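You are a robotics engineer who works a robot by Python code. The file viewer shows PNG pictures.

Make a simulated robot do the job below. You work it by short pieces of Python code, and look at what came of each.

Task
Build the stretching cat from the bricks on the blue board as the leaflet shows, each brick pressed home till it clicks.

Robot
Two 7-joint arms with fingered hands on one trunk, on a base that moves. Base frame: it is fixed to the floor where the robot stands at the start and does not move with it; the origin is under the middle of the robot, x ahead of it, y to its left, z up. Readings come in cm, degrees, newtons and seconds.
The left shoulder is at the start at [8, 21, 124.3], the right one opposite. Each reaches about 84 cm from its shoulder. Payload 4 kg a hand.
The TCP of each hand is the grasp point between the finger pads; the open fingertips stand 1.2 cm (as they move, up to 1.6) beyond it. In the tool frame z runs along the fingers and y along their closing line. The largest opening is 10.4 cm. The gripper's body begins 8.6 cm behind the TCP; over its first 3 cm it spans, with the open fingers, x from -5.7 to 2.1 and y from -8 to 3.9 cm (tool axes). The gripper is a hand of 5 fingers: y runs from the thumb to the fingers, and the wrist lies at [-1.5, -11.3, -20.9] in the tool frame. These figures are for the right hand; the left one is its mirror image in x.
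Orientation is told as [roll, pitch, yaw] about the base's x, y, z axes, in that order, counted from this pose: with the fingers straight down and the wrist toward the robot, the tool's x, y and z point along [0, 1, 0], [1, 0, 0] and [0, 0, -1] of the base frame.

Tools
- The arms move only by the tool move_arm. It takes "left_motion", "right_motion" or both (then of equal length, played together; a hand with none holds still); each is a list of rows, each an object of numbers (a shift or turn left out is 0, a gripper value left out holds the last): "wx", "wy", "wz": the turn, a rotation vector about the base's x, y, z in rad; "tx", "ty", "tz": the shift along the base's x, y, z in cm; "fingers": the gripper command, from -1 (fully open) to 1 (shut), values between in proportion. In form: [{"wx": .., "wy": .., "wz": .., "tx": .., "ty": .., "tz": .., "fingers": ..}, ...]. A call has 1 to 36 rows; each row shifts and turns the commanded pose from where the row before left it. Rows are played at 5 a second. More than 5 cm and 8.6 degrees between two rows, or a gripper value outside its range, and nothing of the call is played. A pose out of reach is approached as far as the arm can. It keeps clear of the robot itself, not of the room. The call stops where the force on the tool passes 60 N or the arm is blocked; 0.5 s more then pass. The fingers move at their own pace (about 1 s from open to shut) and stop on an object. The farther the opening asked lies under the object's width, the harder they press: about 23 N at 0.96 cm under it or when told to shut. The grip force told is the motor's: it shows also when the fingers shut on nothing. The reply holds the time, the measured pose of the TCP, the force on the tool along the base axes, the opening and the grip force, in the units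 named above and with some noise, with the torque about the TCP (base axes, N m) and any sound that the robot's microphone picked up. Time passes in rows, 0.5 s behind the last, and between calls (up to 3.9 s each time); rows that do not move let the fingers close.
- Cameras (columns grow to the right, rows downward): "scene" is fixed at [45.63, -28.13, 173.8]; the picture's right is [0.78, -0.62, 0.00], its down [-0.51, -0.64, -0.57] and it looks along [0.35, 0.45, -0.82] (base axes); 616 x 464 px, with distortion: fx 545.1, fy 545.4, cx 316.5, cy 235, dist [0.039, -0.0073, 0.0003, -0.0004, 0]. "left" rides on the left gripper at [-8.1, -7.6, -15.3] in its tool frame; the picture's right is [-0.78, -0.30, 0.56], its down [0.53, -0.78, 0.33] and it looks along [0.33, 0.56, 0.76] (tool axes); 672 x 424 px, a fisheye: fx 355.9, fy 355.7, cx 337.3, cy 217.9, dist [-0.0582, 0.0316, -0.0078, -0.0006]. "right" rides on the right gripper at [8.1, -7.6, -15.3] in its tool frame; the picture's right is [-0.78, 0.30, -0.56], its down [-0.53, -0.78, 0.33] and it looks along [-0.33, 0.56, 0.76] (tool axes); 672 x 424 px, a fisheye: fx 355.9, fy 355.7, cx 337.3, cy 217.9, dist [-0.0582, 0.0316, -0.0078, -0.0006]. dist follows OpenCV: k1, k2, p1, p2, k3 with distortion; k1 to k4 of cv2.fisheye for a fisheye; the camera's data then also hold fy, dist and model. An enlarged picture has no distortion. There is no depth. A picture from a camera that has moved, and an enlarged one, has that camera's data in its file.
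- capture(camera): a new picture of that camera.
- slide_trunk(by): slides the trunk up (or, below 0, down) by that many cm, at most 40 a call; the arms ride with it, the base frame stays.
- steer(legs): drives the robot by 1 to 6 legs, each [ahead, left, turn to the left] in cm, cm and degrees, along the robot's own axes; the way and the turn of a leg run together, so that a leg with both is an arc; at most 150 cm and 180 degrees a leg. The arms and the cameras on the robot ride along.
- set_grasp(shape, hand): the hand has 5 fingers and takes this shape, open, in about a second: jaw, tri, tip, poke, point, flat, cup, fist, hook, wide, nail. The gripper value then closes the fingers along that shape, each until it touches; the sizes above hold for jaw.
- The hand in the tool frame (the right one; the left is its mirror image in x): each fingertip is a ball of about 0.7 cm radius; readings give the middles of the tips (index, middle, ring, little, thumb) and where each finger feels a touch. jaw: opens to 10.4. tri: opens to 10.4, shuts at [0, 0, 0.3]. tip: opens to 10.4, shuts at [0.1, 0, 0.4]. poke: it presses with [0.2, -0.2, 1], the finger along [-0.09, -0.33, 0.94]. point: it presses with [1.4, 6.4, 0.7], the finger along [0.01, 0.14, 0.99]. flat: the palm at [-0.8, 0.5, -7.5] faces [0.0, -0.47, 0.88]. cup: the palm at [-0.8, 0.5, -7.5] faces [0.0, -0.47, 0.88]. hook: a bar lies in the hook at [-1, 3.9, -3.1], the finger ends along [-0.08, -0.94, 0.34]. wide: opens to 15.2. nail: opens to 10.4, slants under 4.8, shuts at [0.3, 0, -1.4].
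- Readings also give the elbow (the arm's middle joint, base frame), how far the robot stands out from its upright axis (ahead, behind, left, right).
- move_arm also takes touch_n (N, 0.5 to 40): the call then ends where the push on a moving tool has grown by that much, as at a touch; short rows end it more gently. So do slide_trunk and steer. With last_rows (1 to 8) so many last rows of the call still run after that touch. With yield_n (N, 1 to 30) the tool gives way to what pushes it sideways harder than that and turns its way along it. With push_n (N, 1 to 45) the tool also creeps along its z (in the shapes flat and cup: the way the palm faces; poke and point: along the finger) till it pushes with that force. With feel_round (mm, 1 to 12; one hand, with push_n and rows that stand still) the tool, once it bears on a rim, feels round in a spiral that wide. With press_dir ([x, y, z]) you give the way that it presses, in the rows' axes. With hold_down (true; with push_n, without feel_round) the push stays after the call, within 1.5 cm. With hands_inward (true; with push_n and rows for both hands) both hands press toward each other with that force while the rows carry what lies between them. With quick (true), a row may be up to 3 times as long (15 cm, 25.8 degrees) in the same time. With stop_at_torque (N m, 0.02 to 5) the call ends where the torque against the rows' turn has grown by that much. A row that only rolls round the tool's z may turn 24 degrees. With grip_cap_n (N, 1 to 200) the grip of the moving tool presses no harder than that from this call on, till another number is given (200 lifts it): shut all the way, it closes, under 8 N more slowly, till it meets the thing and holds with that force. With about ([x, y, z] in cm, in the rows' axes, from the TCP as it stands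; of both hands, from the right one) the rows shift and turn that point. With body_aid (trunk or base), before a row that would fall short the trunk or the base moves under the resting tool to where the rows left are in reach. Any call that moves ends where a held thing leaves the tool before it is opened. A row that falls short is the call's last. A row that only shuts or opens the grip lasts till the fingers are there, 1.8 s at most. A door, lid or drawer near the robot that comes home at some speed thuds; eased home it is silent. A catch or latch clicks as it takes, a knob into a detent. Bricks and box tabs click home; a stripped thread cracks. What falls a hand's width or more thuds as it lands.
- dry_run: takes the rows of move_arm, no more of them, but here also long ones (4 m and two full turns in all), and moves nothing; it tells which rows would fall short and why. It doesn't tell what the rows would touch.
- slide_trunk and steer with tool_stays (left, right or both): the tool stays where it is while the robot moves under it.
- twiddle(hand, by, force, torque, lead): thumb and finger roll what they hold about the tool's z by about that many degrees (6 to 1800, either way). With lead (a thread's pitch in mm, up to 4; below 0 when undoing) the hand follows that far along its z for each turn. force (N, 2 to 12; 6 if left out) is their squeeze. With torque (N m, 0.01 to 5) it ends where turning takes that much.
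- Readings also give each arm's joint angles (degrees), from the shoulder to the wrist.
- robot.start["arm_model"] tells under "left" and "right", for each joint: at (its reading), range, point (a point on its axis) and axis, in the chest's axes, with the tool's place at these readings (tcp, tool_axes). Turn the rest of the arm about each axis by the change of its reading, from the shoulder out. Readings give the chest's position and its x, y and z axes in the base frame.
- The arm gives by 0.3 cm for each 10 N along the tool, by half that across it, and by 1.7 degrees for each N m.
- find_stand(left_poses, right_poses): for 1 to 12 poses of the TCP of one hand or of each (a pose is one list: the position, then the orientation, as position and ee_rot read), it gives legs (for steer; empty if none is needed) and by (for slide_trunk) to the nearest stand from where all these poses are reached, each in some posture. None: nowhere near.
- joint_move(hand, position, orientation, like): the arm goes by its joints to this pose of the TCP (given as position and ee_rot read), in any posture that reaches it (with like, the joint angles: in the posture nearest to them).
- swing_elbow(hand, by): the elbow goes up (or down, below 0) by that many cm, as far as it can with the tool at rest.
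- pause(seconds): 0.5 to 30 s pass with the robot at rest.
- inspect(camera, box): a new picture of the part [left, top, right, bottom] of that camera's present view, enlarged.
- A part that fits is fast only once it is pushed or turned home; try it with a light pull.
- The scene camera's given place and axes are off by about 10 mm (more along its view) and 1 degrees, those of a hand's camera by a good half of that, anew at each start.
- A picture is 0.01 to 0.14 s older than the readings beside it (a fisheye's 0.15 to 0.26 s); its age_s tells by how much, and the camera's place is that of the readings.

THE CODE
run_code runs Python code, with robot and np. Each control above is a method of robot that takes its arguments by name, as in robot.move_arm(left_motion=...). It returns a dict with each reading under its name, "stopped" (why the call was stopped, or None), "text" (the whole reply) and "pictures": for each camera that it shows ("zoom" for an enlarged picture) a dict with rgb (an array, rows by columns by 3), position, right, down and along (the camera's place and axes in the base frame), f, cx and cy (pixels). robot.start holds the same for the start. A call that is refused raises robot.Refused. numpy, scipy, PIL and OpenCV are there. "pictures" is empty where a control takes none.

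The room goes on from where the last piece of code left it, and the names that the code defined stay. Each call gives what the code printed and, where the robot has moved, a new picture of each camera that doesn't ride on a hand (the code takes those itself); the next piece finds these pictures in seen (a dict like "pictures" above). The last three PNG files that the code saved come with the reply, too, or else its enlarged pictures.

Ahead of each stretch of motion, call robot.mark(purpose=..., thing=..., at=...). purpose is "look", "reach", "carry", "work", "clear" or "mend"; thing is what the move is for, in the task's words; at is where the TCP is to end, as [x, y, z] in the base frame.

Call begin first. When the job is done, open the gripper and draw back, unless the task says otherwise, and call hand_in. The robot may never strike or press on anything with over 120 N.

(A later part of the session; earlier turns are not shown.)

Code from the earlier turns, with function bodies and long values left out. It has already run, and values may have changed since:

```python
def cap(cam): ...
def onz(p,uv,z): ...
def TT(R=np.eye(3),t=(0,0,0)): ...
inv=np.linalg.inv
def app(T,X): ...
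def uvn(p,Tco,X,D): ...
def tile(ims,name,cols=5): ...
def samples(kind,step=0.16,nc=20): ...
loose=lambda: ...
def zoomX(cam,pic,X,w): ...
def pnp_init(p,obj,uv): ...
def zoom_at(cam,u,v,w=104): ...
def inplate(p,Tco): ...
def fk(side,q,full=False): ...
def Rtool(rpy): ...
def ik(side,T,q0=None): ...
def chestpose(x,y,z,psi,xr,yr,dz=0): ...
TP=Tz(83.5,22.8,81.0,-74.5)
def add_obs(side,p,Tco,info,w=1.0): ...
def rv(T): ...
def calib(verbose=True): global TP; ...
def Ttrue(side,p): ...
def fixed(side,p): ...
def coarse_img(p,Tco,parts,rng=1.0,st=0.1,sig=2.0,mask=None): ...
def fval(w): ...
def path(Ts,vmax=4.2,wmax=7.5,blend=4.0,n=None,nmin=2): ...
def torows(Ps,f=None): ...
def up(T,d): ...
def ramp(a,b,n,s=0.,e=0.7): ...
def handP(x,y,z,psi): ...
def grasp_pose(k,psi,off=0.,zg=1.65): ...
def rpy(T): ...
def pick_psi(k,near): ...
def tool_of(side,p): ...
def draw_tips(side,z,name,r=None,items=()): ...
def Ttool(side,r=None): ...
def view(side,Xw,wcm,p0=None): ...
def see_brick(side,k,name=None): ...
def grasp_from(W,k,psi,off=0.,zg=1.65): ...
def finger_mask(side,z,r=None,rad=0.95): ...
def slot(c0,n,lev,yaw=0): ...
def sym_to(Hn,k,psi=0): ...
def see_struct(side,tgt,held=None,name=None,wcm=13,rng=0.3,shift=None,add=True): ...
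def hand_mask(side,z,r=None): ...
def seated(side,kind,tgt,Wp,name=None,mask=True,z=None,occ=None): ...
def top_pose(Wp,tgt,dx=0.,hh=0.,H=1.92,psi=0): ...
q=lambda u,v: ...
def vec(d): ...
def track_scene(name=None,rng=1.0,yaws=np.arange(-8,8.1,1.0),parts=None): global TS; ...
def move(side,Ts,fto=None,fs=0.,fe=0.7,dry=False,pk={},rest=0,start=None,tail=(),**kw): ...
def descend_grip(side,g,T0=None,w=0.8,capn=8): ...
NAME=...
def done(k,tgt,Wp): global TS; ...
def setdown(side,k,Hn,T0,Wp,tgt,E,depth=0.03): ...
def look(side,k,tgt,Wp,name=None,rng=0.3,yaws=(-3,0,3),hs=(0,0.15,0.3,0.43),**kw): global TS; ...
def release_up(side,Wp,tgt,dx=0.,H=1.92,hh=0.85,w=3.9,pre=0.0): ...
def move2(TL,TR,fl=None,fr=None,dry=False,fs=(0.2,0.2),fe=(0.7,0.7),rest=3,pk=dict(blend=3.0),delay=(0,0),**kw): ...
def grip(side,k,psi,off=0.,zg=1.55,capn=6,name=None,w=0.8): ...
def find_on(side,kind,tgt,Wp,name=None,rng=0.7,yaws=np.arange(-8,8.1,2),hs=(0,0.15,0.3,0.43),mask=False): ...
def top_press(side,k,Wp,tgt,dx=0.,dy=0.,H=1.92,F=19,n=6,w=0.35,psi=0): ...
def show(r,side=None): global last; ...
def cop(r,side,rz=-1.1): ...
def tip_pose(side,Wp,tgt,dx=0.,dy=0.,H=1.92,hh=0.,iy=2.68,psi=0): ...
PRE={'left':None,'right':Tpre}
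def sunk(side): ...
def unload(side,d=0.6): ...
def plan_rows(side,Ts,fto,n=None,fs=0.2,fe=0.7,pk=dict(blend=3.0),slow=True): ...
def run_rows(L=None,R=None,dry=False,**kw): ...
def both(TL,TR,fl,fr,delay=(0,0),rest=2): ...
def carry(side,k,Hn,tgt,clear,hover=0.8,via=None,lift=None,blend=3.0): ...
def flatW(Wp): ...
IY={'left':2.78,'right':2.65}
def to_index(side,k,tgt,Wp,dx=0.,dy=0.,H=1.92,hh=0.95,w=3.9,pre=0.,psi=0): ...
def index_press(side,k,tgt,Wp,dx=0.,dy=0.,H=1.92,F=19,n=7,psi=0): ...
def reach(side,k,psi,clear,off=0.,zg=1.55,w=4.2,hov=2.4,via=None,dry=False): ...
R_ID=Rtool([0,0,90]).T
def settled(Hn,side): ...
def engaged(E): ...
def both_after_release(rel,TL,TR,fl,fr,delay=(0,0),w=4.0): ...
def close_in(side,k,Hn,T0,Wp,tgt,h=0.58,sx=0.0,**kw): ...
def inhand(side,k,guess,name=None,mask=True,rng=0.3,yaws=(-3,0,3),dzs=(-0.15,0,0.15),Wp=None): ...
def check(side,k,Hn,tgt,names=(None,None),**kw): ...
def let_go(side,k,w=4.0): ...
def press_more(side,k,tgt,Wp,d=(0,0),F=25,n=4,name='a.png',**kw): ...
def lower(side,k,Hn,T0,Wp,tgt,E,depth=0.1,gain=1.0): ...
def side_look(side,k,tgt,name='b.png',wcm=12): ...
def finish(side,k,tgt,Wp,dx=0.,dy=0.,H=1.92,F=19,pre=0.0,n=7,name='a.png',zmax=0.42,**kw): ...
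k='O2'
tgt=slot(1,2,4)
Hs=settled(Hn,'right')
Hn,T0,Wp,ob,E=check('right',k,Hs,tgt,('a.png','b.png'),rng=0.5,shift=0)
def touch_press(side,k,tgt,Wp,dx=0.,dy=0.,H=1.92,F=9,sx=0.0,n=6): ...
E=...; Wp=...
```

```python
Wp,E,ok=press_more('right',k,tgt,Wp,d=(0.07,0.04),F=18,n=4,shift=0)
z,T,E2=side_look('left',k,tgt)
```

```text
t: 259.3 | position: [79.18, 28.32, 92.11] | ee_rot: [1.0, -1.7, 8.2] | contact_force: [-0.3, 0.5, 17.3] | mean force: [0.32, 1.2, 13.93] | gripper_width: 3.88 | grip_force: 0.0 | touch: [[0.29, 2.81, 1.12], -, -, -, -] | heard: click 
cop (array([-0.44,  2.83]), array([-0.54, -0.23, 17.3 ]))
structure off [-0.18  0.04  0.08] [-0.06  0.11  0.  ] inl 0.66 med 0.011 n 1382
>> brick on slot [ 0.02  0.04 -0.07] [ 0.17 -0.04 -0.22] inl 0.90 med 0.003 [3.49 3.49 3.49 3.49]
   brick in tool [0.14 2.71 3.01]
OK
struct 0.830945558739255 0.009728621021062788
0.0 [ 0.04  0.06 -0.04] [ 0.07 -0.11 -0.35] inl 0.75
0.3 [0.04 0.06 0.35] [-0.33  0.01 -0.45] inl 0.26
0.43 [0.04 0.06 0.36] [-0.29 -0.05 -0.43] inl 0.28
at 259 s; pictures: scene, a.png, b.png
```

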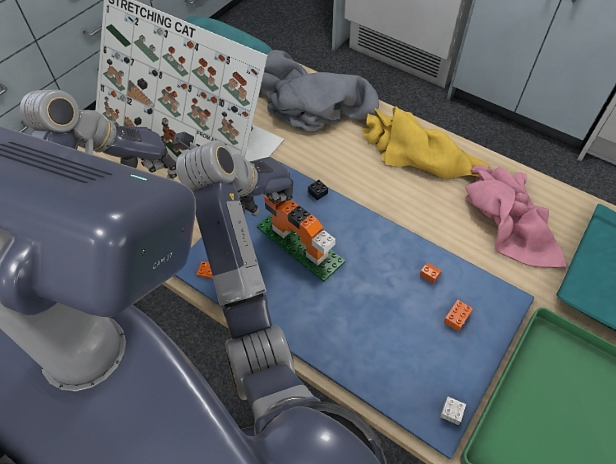

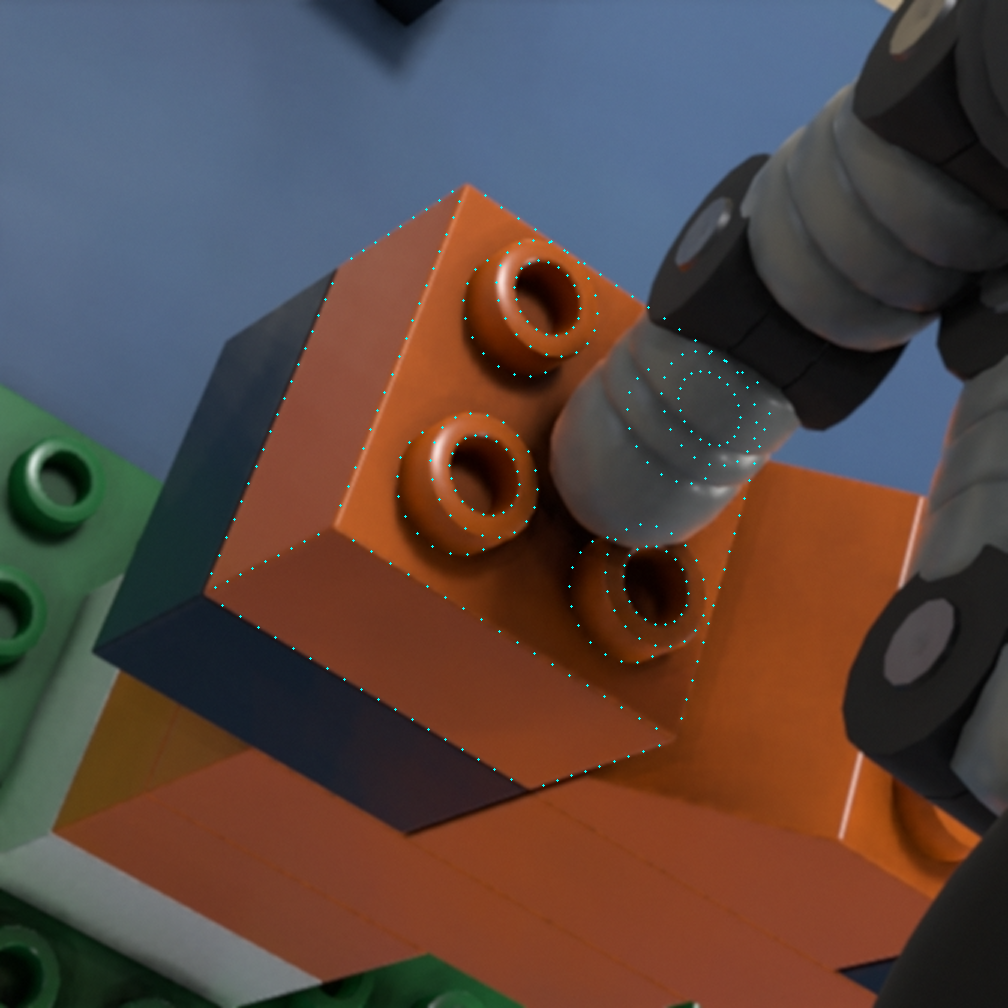

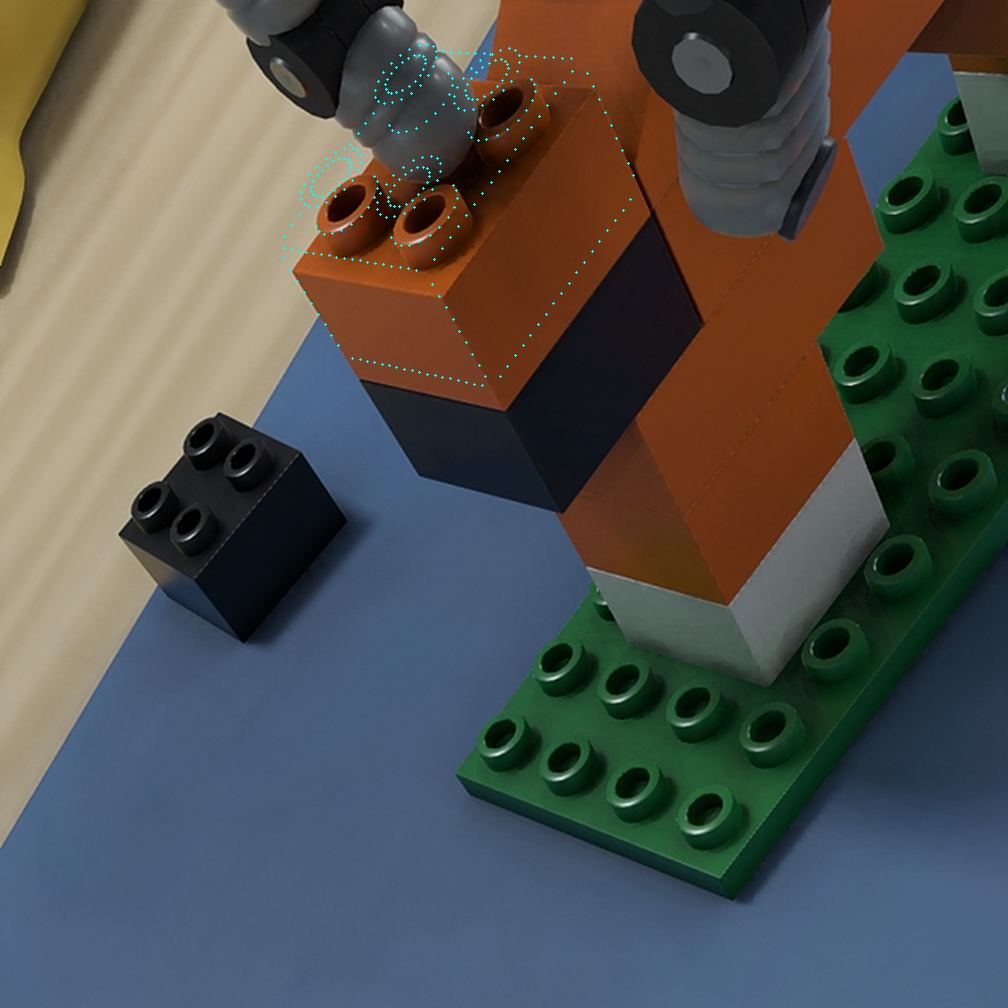

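```python
k='T3'
print(pick_psi(k,89))
r=reach('right',k,89.3,clear=13.2,off=-0.5,via=[handP(12,-1,13.2,35)])
if r is not None:
    Hn=grip('right',k,89.3,off=-0.5,zg=1.65,capn=6,name='a.png')
    print(rv(inv(TT(R_ID))@Hn))
```

```text
89.28719025230636
every row is in reach
t: 263.9 | position: [95.32, -9.09, 84.8] | ee_rot: [-0.2, 0.2, 104.5] | contact_force: [1.2, -0.1, 0.3] | mean force: [-0.12, -0.41, 0.0] | gripper_width: 3.91 | grip_force: 0.0 
T3 off [-0.35  0.12  0.07] yaw 0.0 inl 0.87 med 0.005
t: 266.1 | position: [95.38, -9.1, 82.61] | ee_rot: [-0.1, -0.2, 104.5] | contact_force: [0.4, 0.1, -0.2] | mean force: [-0.05, -0.13, 0.4] | gripper_width: 2.31 | grip_force: 6.0 | touch: [[0.0, 1.61, 0.44], -, -, -, [-0.12, -1.54, 0.26]] 
T3 in hand [-0.4   0.04  1.56] rot [-0.7   0.55  0.12] change [ 0.17 -0.05  0.04] [-0.53  0.62 -0.  ] inl 0.83 med 0.006
[-0.7   0.55  0.12]
at 266 s; pictures: scene, a.png
```

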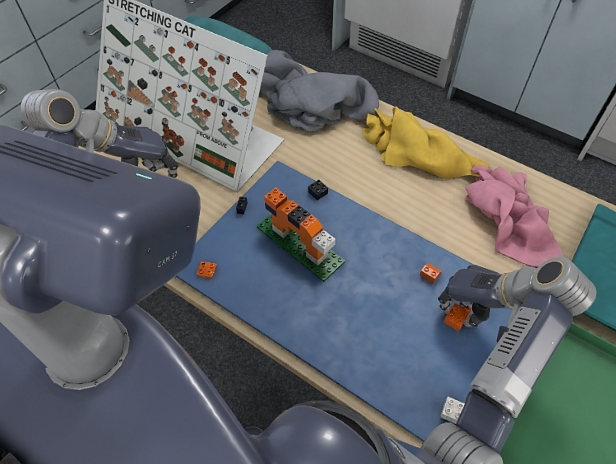

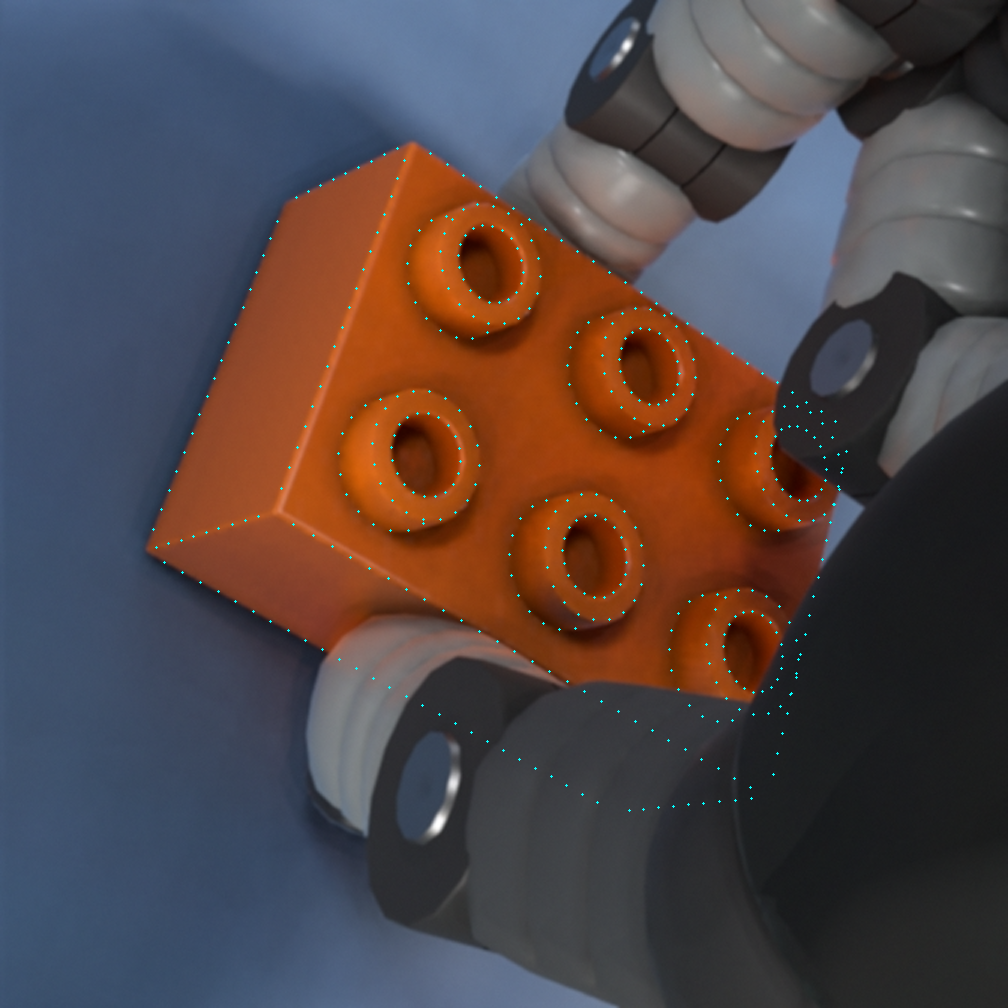

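```python
tgt=slot(9,3,4)
Hs=settled(Hn,'right')
carry('right',k,Hs,TT(t=(0.3,0,0))@tgt,10.9,hover=0.9,via=[handP(17,-0.5,12.2,28)],lift=4)
Hn,T0,Wp,ob,E=check('right',k,Hs,tgt,('a.png','b.png'),rng=0.5,shift=-3)
```

```text
every row is in reach
t: 270.4 | position: [83.87, 15.61, 91.45] | ee_rot: [-0.8, -0.7, 8.3] | contact_force: [-0.4, -0.7, -0.3] | mean force: [0.01, -0.01, 0.3] | gripper_width: 2.2 | grip_force: 5.9 | touch: [[-0.02, 1.53, 0.51], -, -, -, [-0.11, -1.51, 0.36]] 
structure off [0.15 0.05 0.1 ] [-0.16 -0.03  0.09] inl 0.64 med 0.015 n 1969
T3 in hand [-0.49  0.04  1.6 ] rot [-1.54 -0.17 -0.13] change [ 0.09 -0.   -0.04] [-1.04 -0.72 -0.26] inl 0.88 med 0.006
>> brick vs slot [0.2  0.07 0.72] [-0.8  -0.98 -0.04]
at 270 s; pictures: scene, b.png, a.png
```

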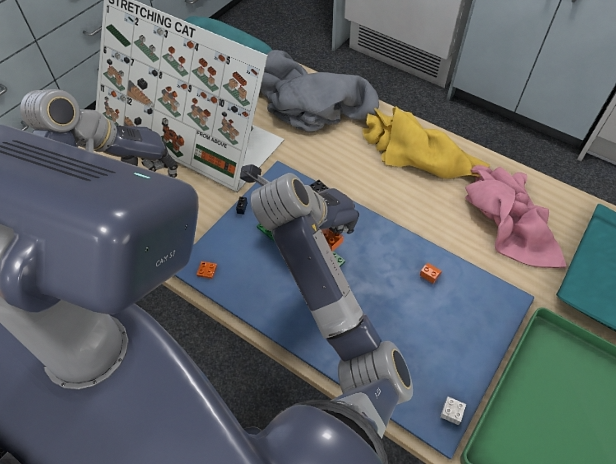

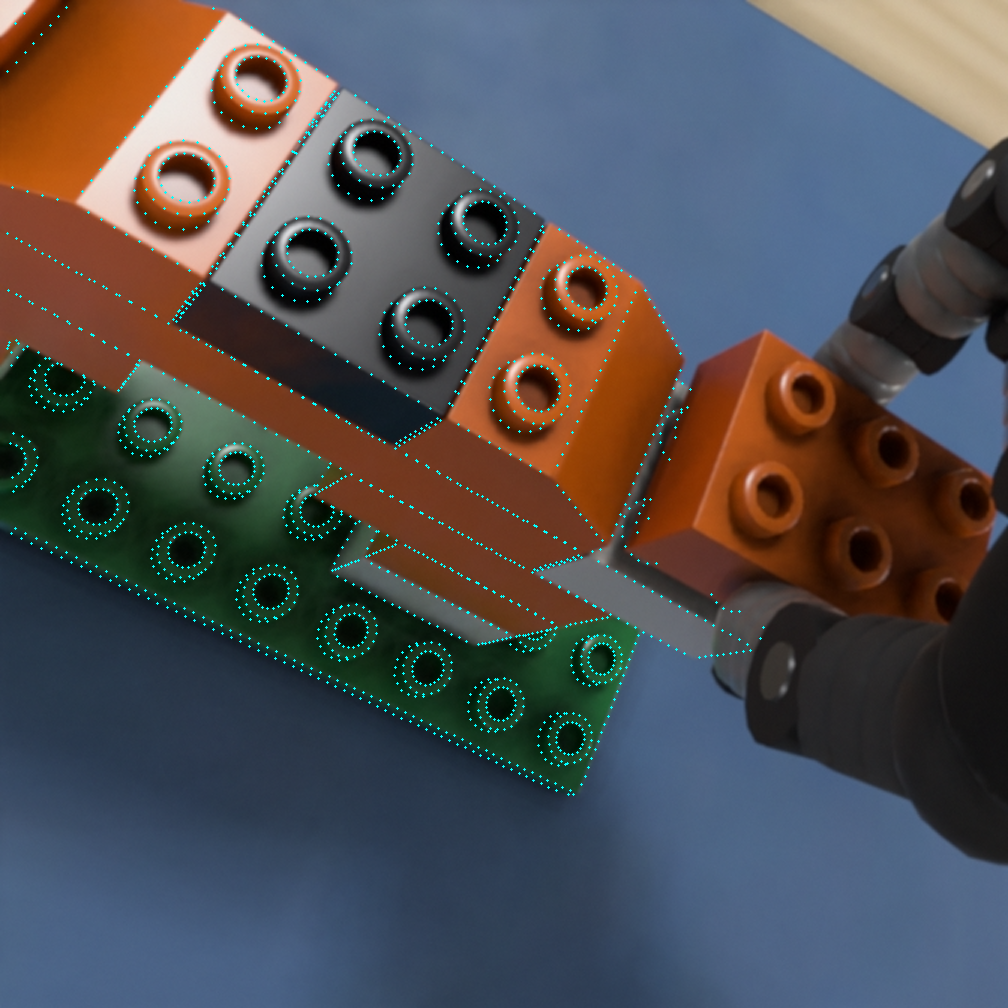

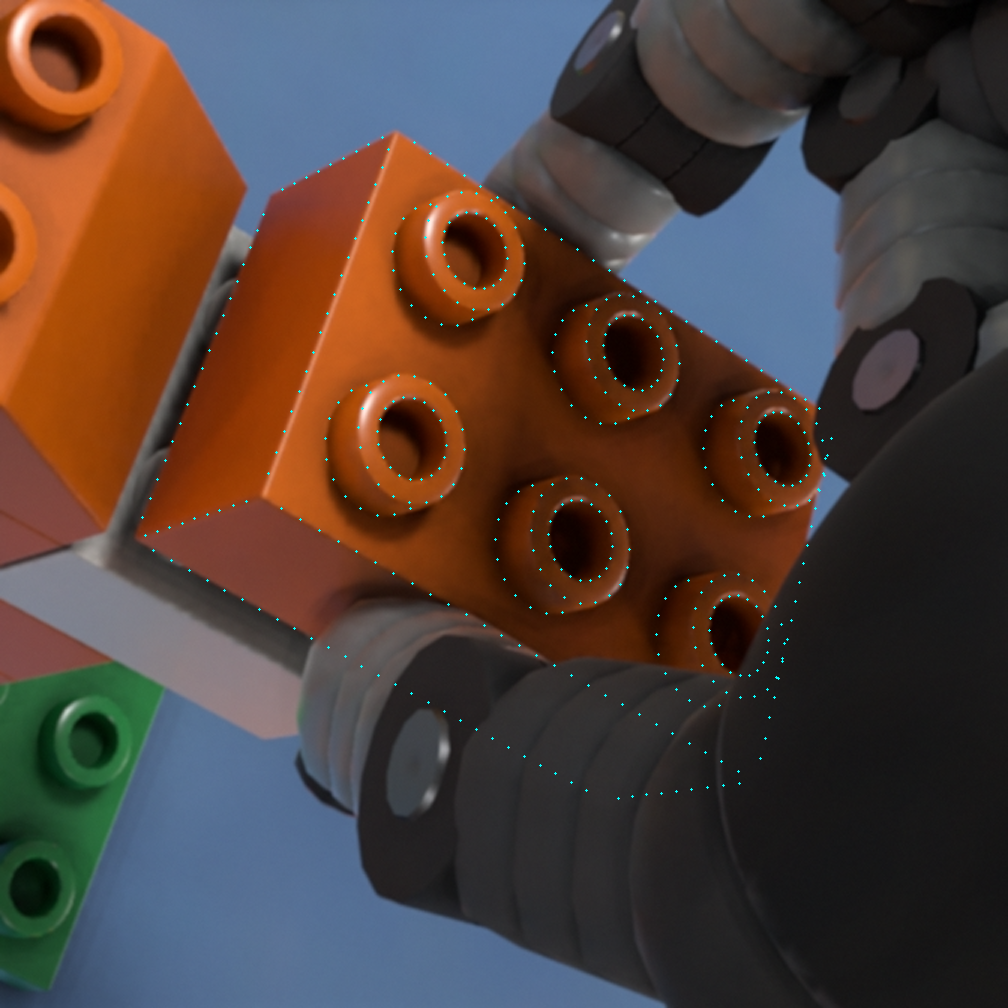

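```python
E[0,3]-=0.02;E[1,3]-=0.02
lower('right',k,Hn,T0,Wp,tgt,E,depth=0.14)
Wp,E=look('right',k,tgt,Wp,'a.png',shift=-3);print(engaged(E))
```

```text
t: 271.5 | position: [83.66, 15.84, 91.23] | ee_rot: [-0.8, -0.7, 8.3] | contact_force: [-1.7, -0.4, 1.3] | gripper_width: 2.19 | grip_force: 6.2 | touch: [[0.06, 1.51, 0.46], -, -, -, [-0.12, -1.58, 0.45]] 
structure off [0.11 0.06 0.05] [-0.37 -0.05 -0.08] inl 0.65 med 0.015 n 1916
>> brick on slot [ 0.03 -0.    0.36] [-0.66 -0.27 -0.07] inl 0.87 med 0.006 [3.4 3.4 3.4 3.4]
   brick in tool [-0.49  0.02  1.59]
True
at 272 s; pictures: scene, a.png
```

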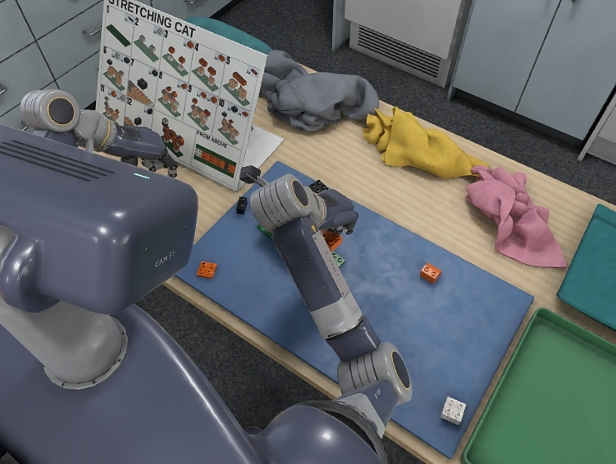

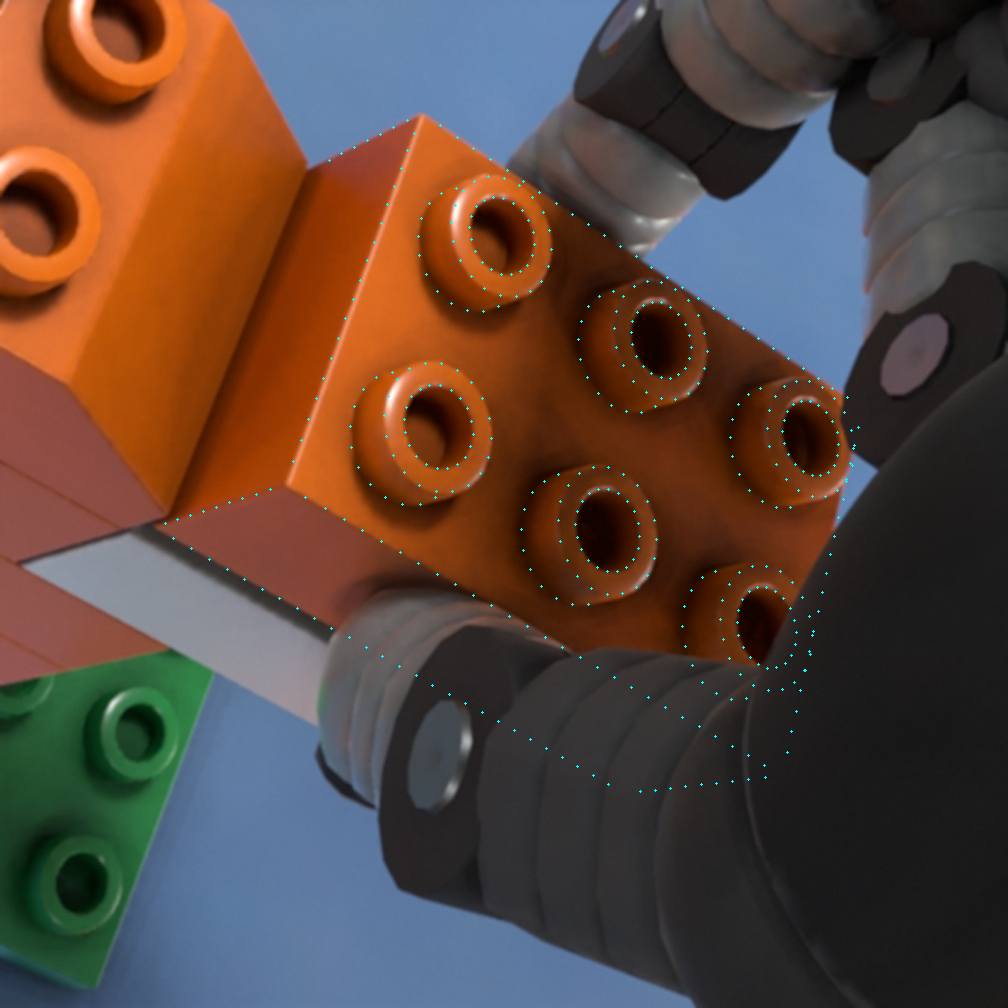

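```python
to_index('right',k,tgt,Wp,dx=-0.85,pre=0.15)
Wp,E=look('right',k,tgt,Wp,'a.png',shift=-3)
if np.hypot(E[0,3],E[1,3])<0.09 and E[2,3]<0.42:
    r=touch_press('right',k,tgt,Wp,dx=-0.85,F=10,sx=-0.03,n=7)
    Wp,E=look('right',k,tgt,Wp,'a.png',shift=-3,rng=0.15,yaws=(0,))
```

```text
t: 274.4 | position: [80.95, 15.66, 93.49] | ee_rot: [0.2, -0.3, 8.4] | contact_force: [1.1, 0.1, -0.3] | gripper_width: 3.67 | grip_force: 0.0 
structure off [0.19 0.03 0.02] [-0.13  0.02  0.02] inl 0.71 med 0.013 n 1966
>> brick on slot [0.02 0.02 0.3 ] [-0.36  0.3   0.31] inl 0.91 med 0.005 [3.56 3.56 3.56 3.56]
   brick in tool [-0.9   2.9   3.94]
index off [-0.01 -0.15  0.77]
t: 276.0 | position: [81.33, 15.79, 92.36] | ee_rot: [0.3, -0.9, 8.1] | contact_force: [1.6, -0.4, 9.0] | gripper_width: 4.02 | grip_force: 0.0 | touch: [[0.34, 2.91, 1.14], -, -, -, -] 
cop (array([0.04, 2.94]), array([0.62, 1.53, 9.  ]))
structure off [ 0.17  0.16 -0.02] [-0.08 -0.02  0.01] inl 0.73 med 0.012 n 1997
>> brick on slot [0.04 0.03 0.17] [-5.57 -1.71  0.1 ] inl 0.82 med 0.005 [3.16 3.15 3.15 3.15]
   brick in tool [-0.87  2.55  3.  ]
at 276 s; pictures: scene, a.png
```

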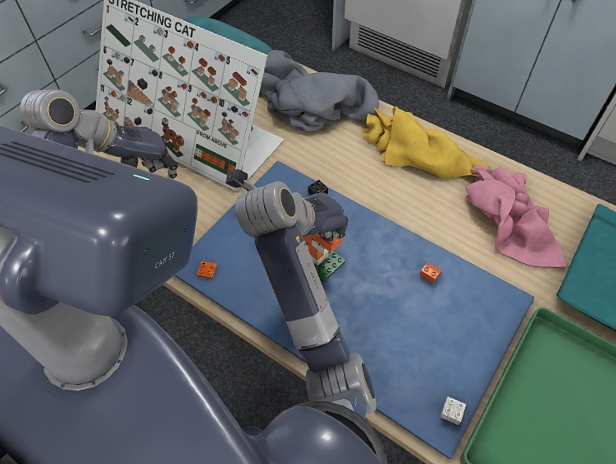

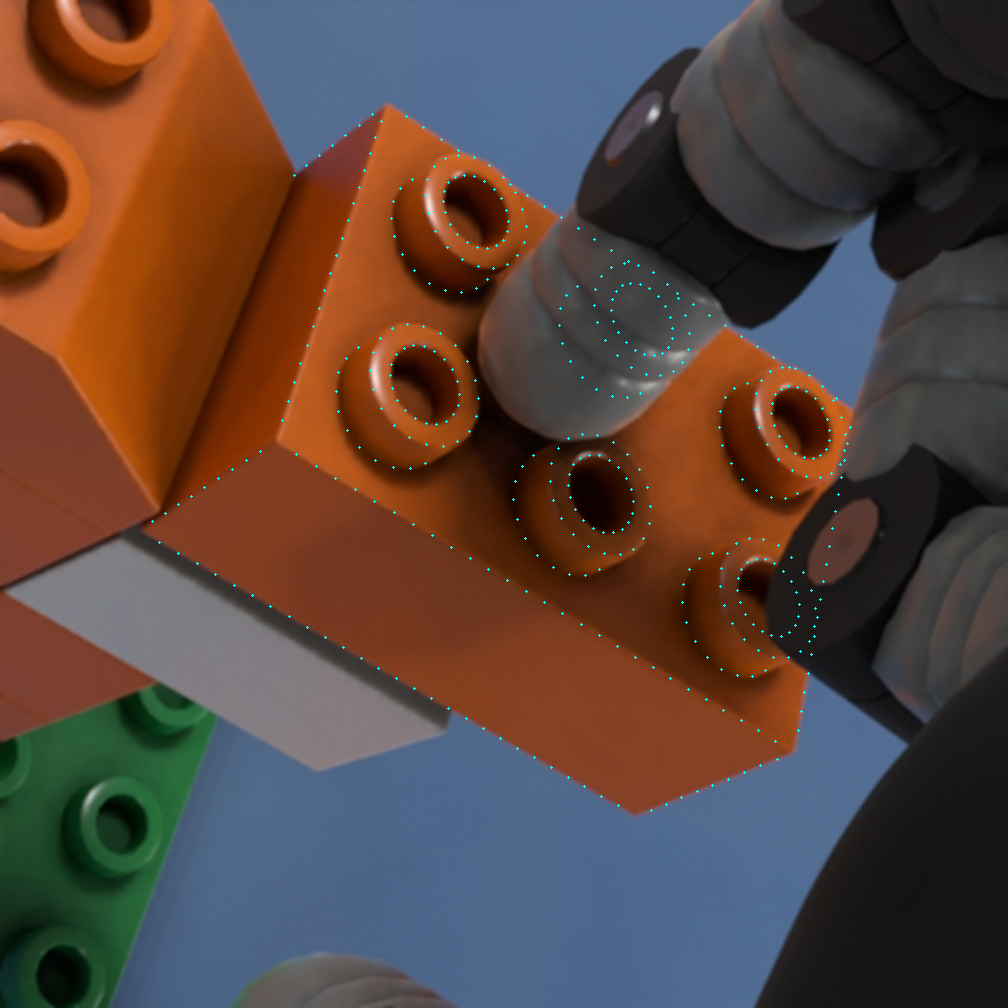

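```python
Wp,E,ok=press_more('right',k,tgt,Wp,d=(-0.02,-0.11),F=19,n=5,shift=-3)
```

```text
t: 277.2 | position: [81.22, 15.72, 92.19] | ee_rot: [0.6, -1.8, 7.8] | contact_force: [0.5, -2.4, 19.8] | mean force: [1.02, -2.16, 17.46] | gripper_width: 3.61 | grip_force: 0.1 | touch: [[0.21, 2.76, 1.19], -, -, -, -] | heard: click 
cop (array([-0.22,  2.96]), array([ 2.45,  0.15, 19.8 ]))
structure off [ 0.18 -0.02 -0.05] [-0.07  0.06 -0.07] inl 0.71 med 0.012 n 1998
>> brick on slot [ 0.04  0.03 -0.03] [ 0.2 -0.3  0.2] inl 0.85 med 0.006 [3.31 3.31 3.31 3.31]
   brick in tool [-0.87  2.58  3.08]
OK
at 277 s; pictures: scene, a.png
```

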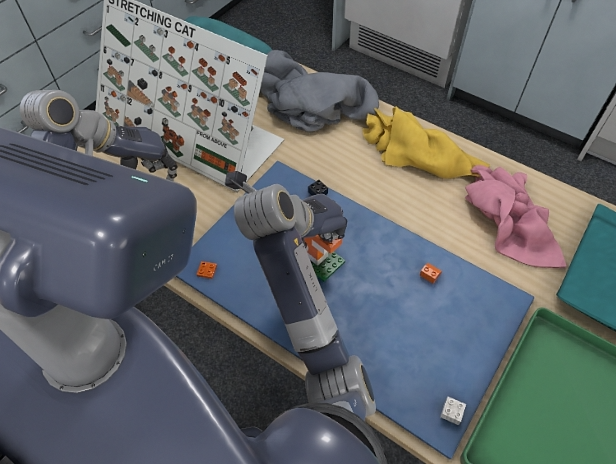

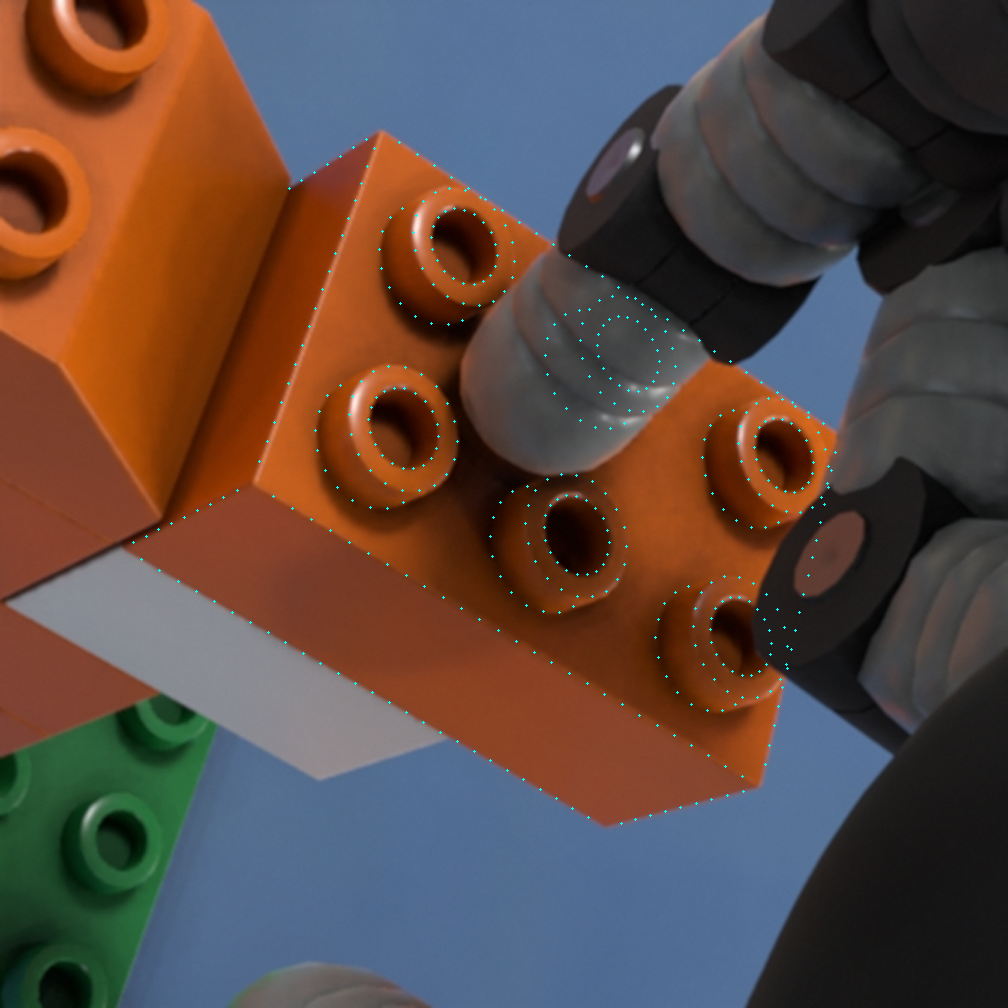

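```python
gL=grasp_pose('K1',pick_psi('K1',-14),0.75,1.6);gR=grasp_pose('S3',pick_psi('S3',88.4),-0.2,1.6)
TL=[handP(-10,-6,13.8,-18),handP(-5.2,10,13.8,-14),up(gL,2.4)]
pre,C=unload('right')
TR=[up(C,TP[2,3]+13.2-C[2,3]),up(gR,9),up(gR,2.4)]
L,R=both(TL,TR,fval(4.2),fval(4.2),delay=(3,0))
print(len(L),len(R),pick_psi('K1',-14))
if run_rows(L,R,dry=True):
    robot.mark(purpose='reach',thing=NAME['K1'],at=list(gL[:3,3]))
    run_rows(L,R);PRE['right']=None
    W,T0=see_brick('left','K1','a.png');W,T0=see_brick('right','S3','b.png')
```

```text
21 21 -14.06355281466925
every row is in reach
t: 282.1 | left_position: [94.31, 29.97, 85.11] | left_ee_rot: [0.0, 0.2, 1.3] | left_contact_force: [0.3, 0.3, 1.1] | left_mean force: [-0.09, 0.32, 0.0] | left_gripper_width: 4.19 | left_grip_force: 0.1 | right_position: [98.58, 0.71, 84.8] | right_ee_rot: [0.0, 0.3, 103.6] | right_contact_force: [-0.3, 0.4, -0.5] | right_mean force: [0.02, 0.07, -0.21] | right_gripper_width: 3.9 | right_grip_force: 0.1 
K1 off [-0.12 -0.01 -0.04] yaw -0.2 inl 0.84 med 0.005
S3 off [-0.15  0.37 -0.03] yaw 0.2 inl 0.87 med 0.006
at 282 s; pictures: scene, a.png, b.png
```

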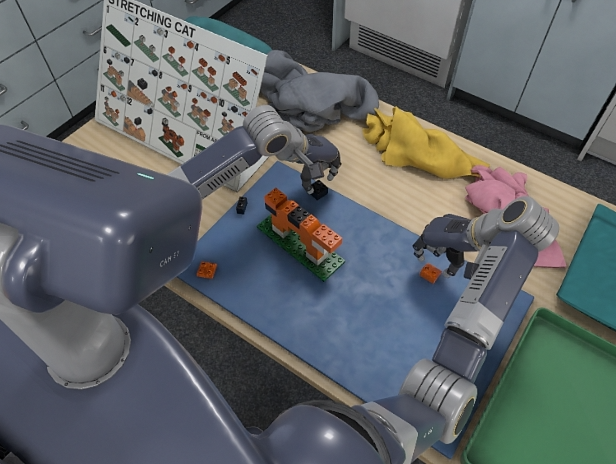

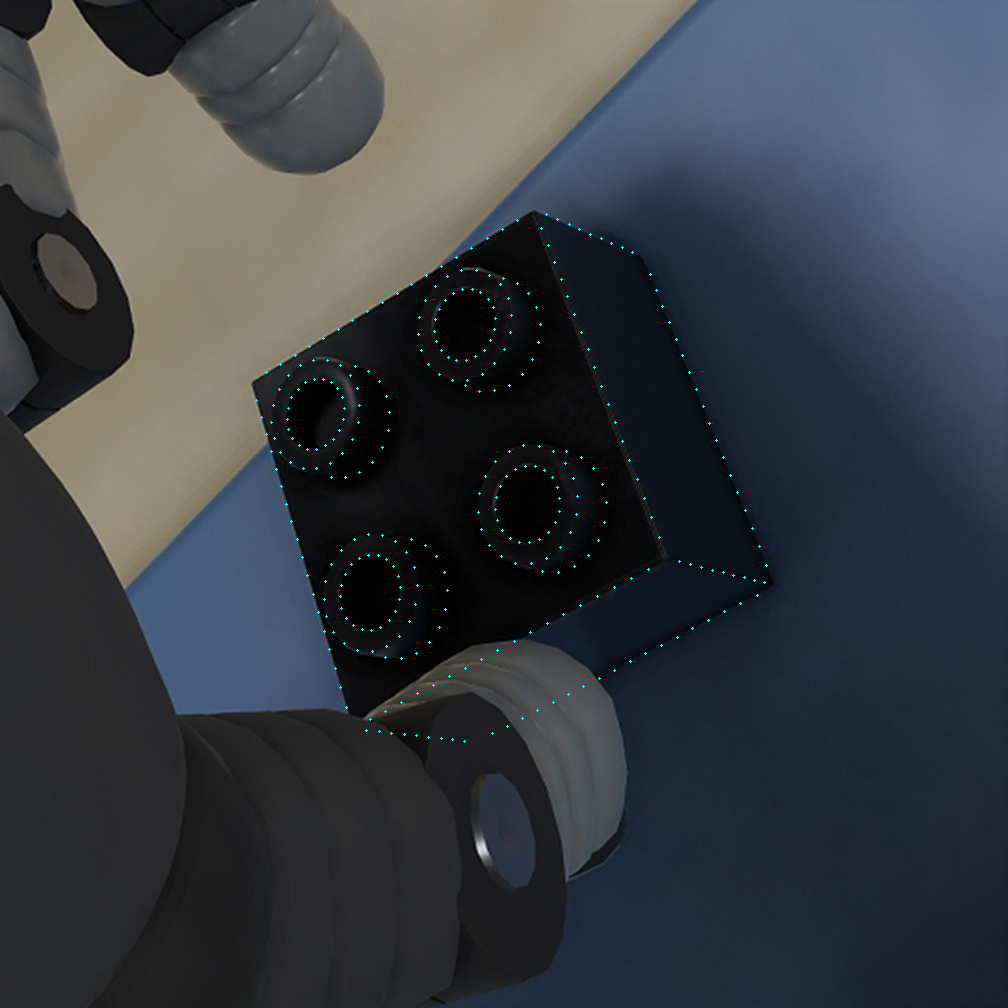

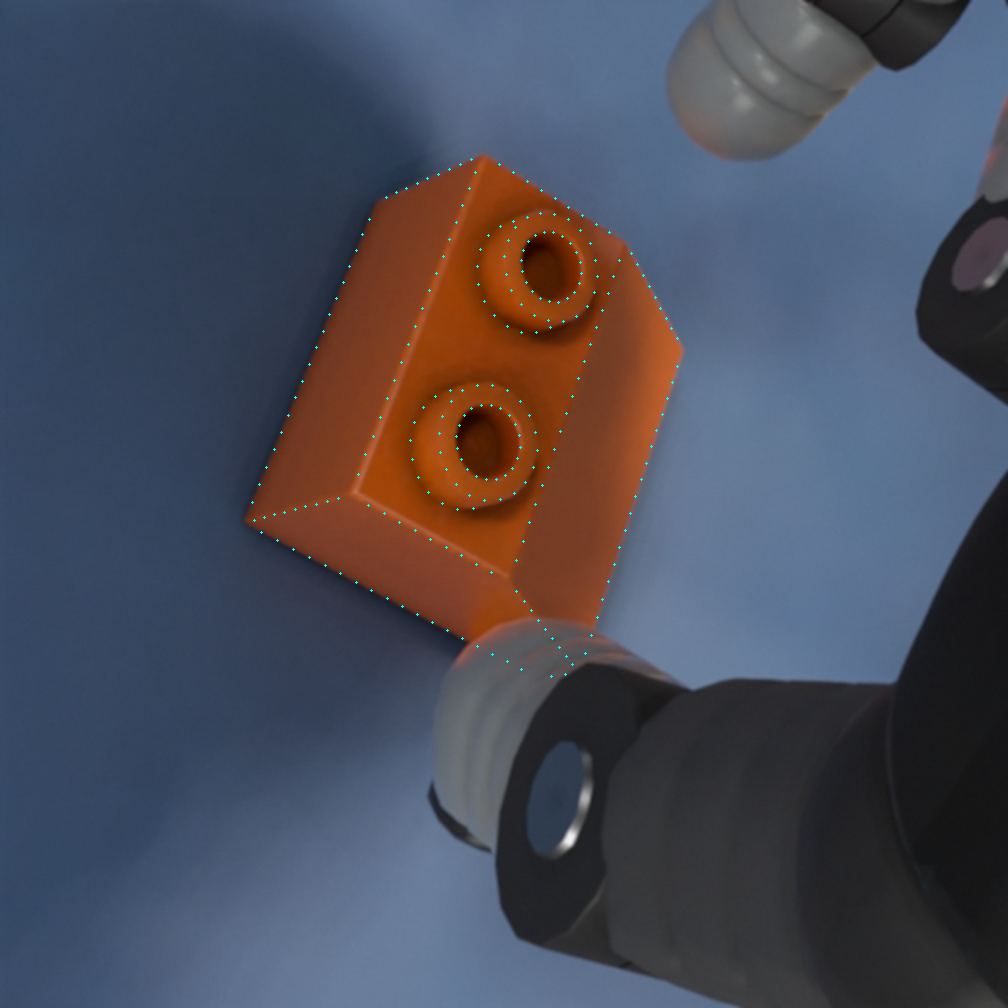

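```python
el=app(inv(TP),np.array(last['left_elbow']));wr=app(inv(TP)@Ttool('left'),[1.5,-11.3,-20.9]);print('elbow',el,'wrist',wr)
p=cap('scene');q=fixed('scene',p)
for uv in ((237,190),(96,121),(283,138)):
    print(uv,app(inv(TP),np.array(onz(q,np.array([uv],float),TP[2,3]-0.5)).reshape(-1)))
# top right corner of the leaflet: ray
for h_ in (15,20,25,30):
    print(h_,app(inv(TP),np.array(onz(q,np.array([(269,54)],float),TP[2,3]+h_)).reshape(-1)))
```

```text
elbow [-21.3  -23.88  13.91] wrist [-8.73  1.29 24.95]
(237, 190) [-20.29   2.38  -0.5 ]
(96, 121) [-61.6   -1.35  -0.5 ]
(283, 138) [-21.96  21.04  -0.5 ]
15 [-30.56  28.06  15.  ]
20 [-26.11  23.02  20.  ]
25 [-21.66  17.99  25.  ]
30 [-17.21  12.96  30.  ]
at 282 s; pictures: none, as the robot has not moved
```

```python
k='K1'
Hn=grip('left',k,-14,off=0.75,zg=1.65,capn=8,name='a.png')
print(rv(inv(TT(R_ID))@Hn))
```

```text
K1 off [-0.12 -0.01 -0.04] yaw -0.2 inl 0.86 med 0.005
t: 284.5 | position: [94.78, 30.08, 82.5] | ee_rot: [0.4, 0.0, 1.3] | contact_force: [-0.1, 1.2, 0.3] | mean force: [-0.02, -0.11, 0.17] | gripper_width: 2.64 | grip_force: 7.8 | touch: [[0.03, 1.72, 0.38], -, -, -, [-0.07, -1.55, 0.32]] 
K1 in hand [ 0.71 -0.1   1.47] rot [-0.63 -0.47 92.03] change [ 0.31  0.06 -0.01] [-0.42  0.2   2.23] inl 0.82 med 0.004
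[-0.1  -0.7   2.04]
at 284 s; pictures: scene, a.png
```

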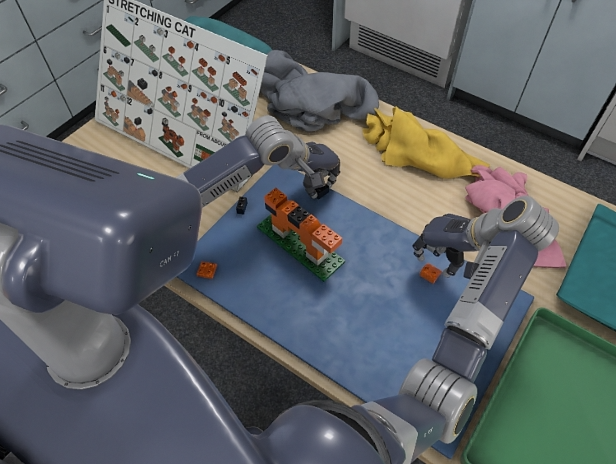

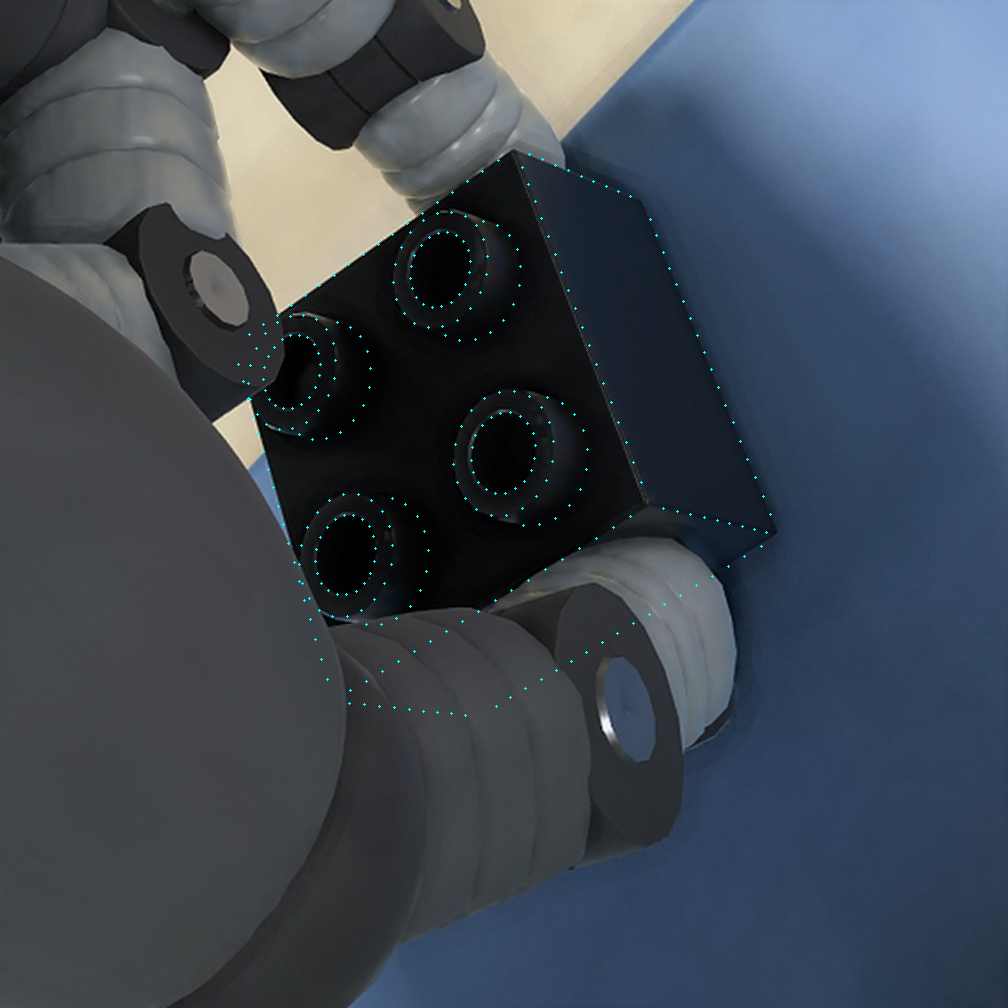

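```python
tgt=slot(0,2,5)
Hs=settled(Hn,'left')
carry('left',k,Hs,tgt,12.6,hover=0.85)
Hn,T0,Wp,ob,E=check('left',k,Hs,tgt,('a.png','b.png'),rng=0.6,shift=3.0)
```

```text
every row is in reach
t: 287.0 | position: [81.72, 29.63, 93.9] | ee_rot: [0.7, -0.5, 5.8] | contact_force: [-0.2, -0.2, -0.2] | mean force: [0.08, 0.15, 0.09] | gripper_width: 2.63 | grip_force: 7.9 | touch: [[0.0, 1.6, 0.4], -, -, -, [-0.02, -1.45, 0.29]] 
structure off [-0.03 -0.12 -0.  ] [-0.1   0.05  0.02] inl 0.81 med 0.011 n 2007
K1 in hand [ 0.74 -0.04  1.55] rot [-0.97 -0.8   2.39] change [ 0.05  0.06 -0.08] [-0.47 -0.09  0.35] inl 0.90 med 0.004
>> brick vs slot [-0.04 -0.08  1.2 ] [-0.37 -0.11  0.12]
at 287 s; pictures: scene, b.png, a.png
```

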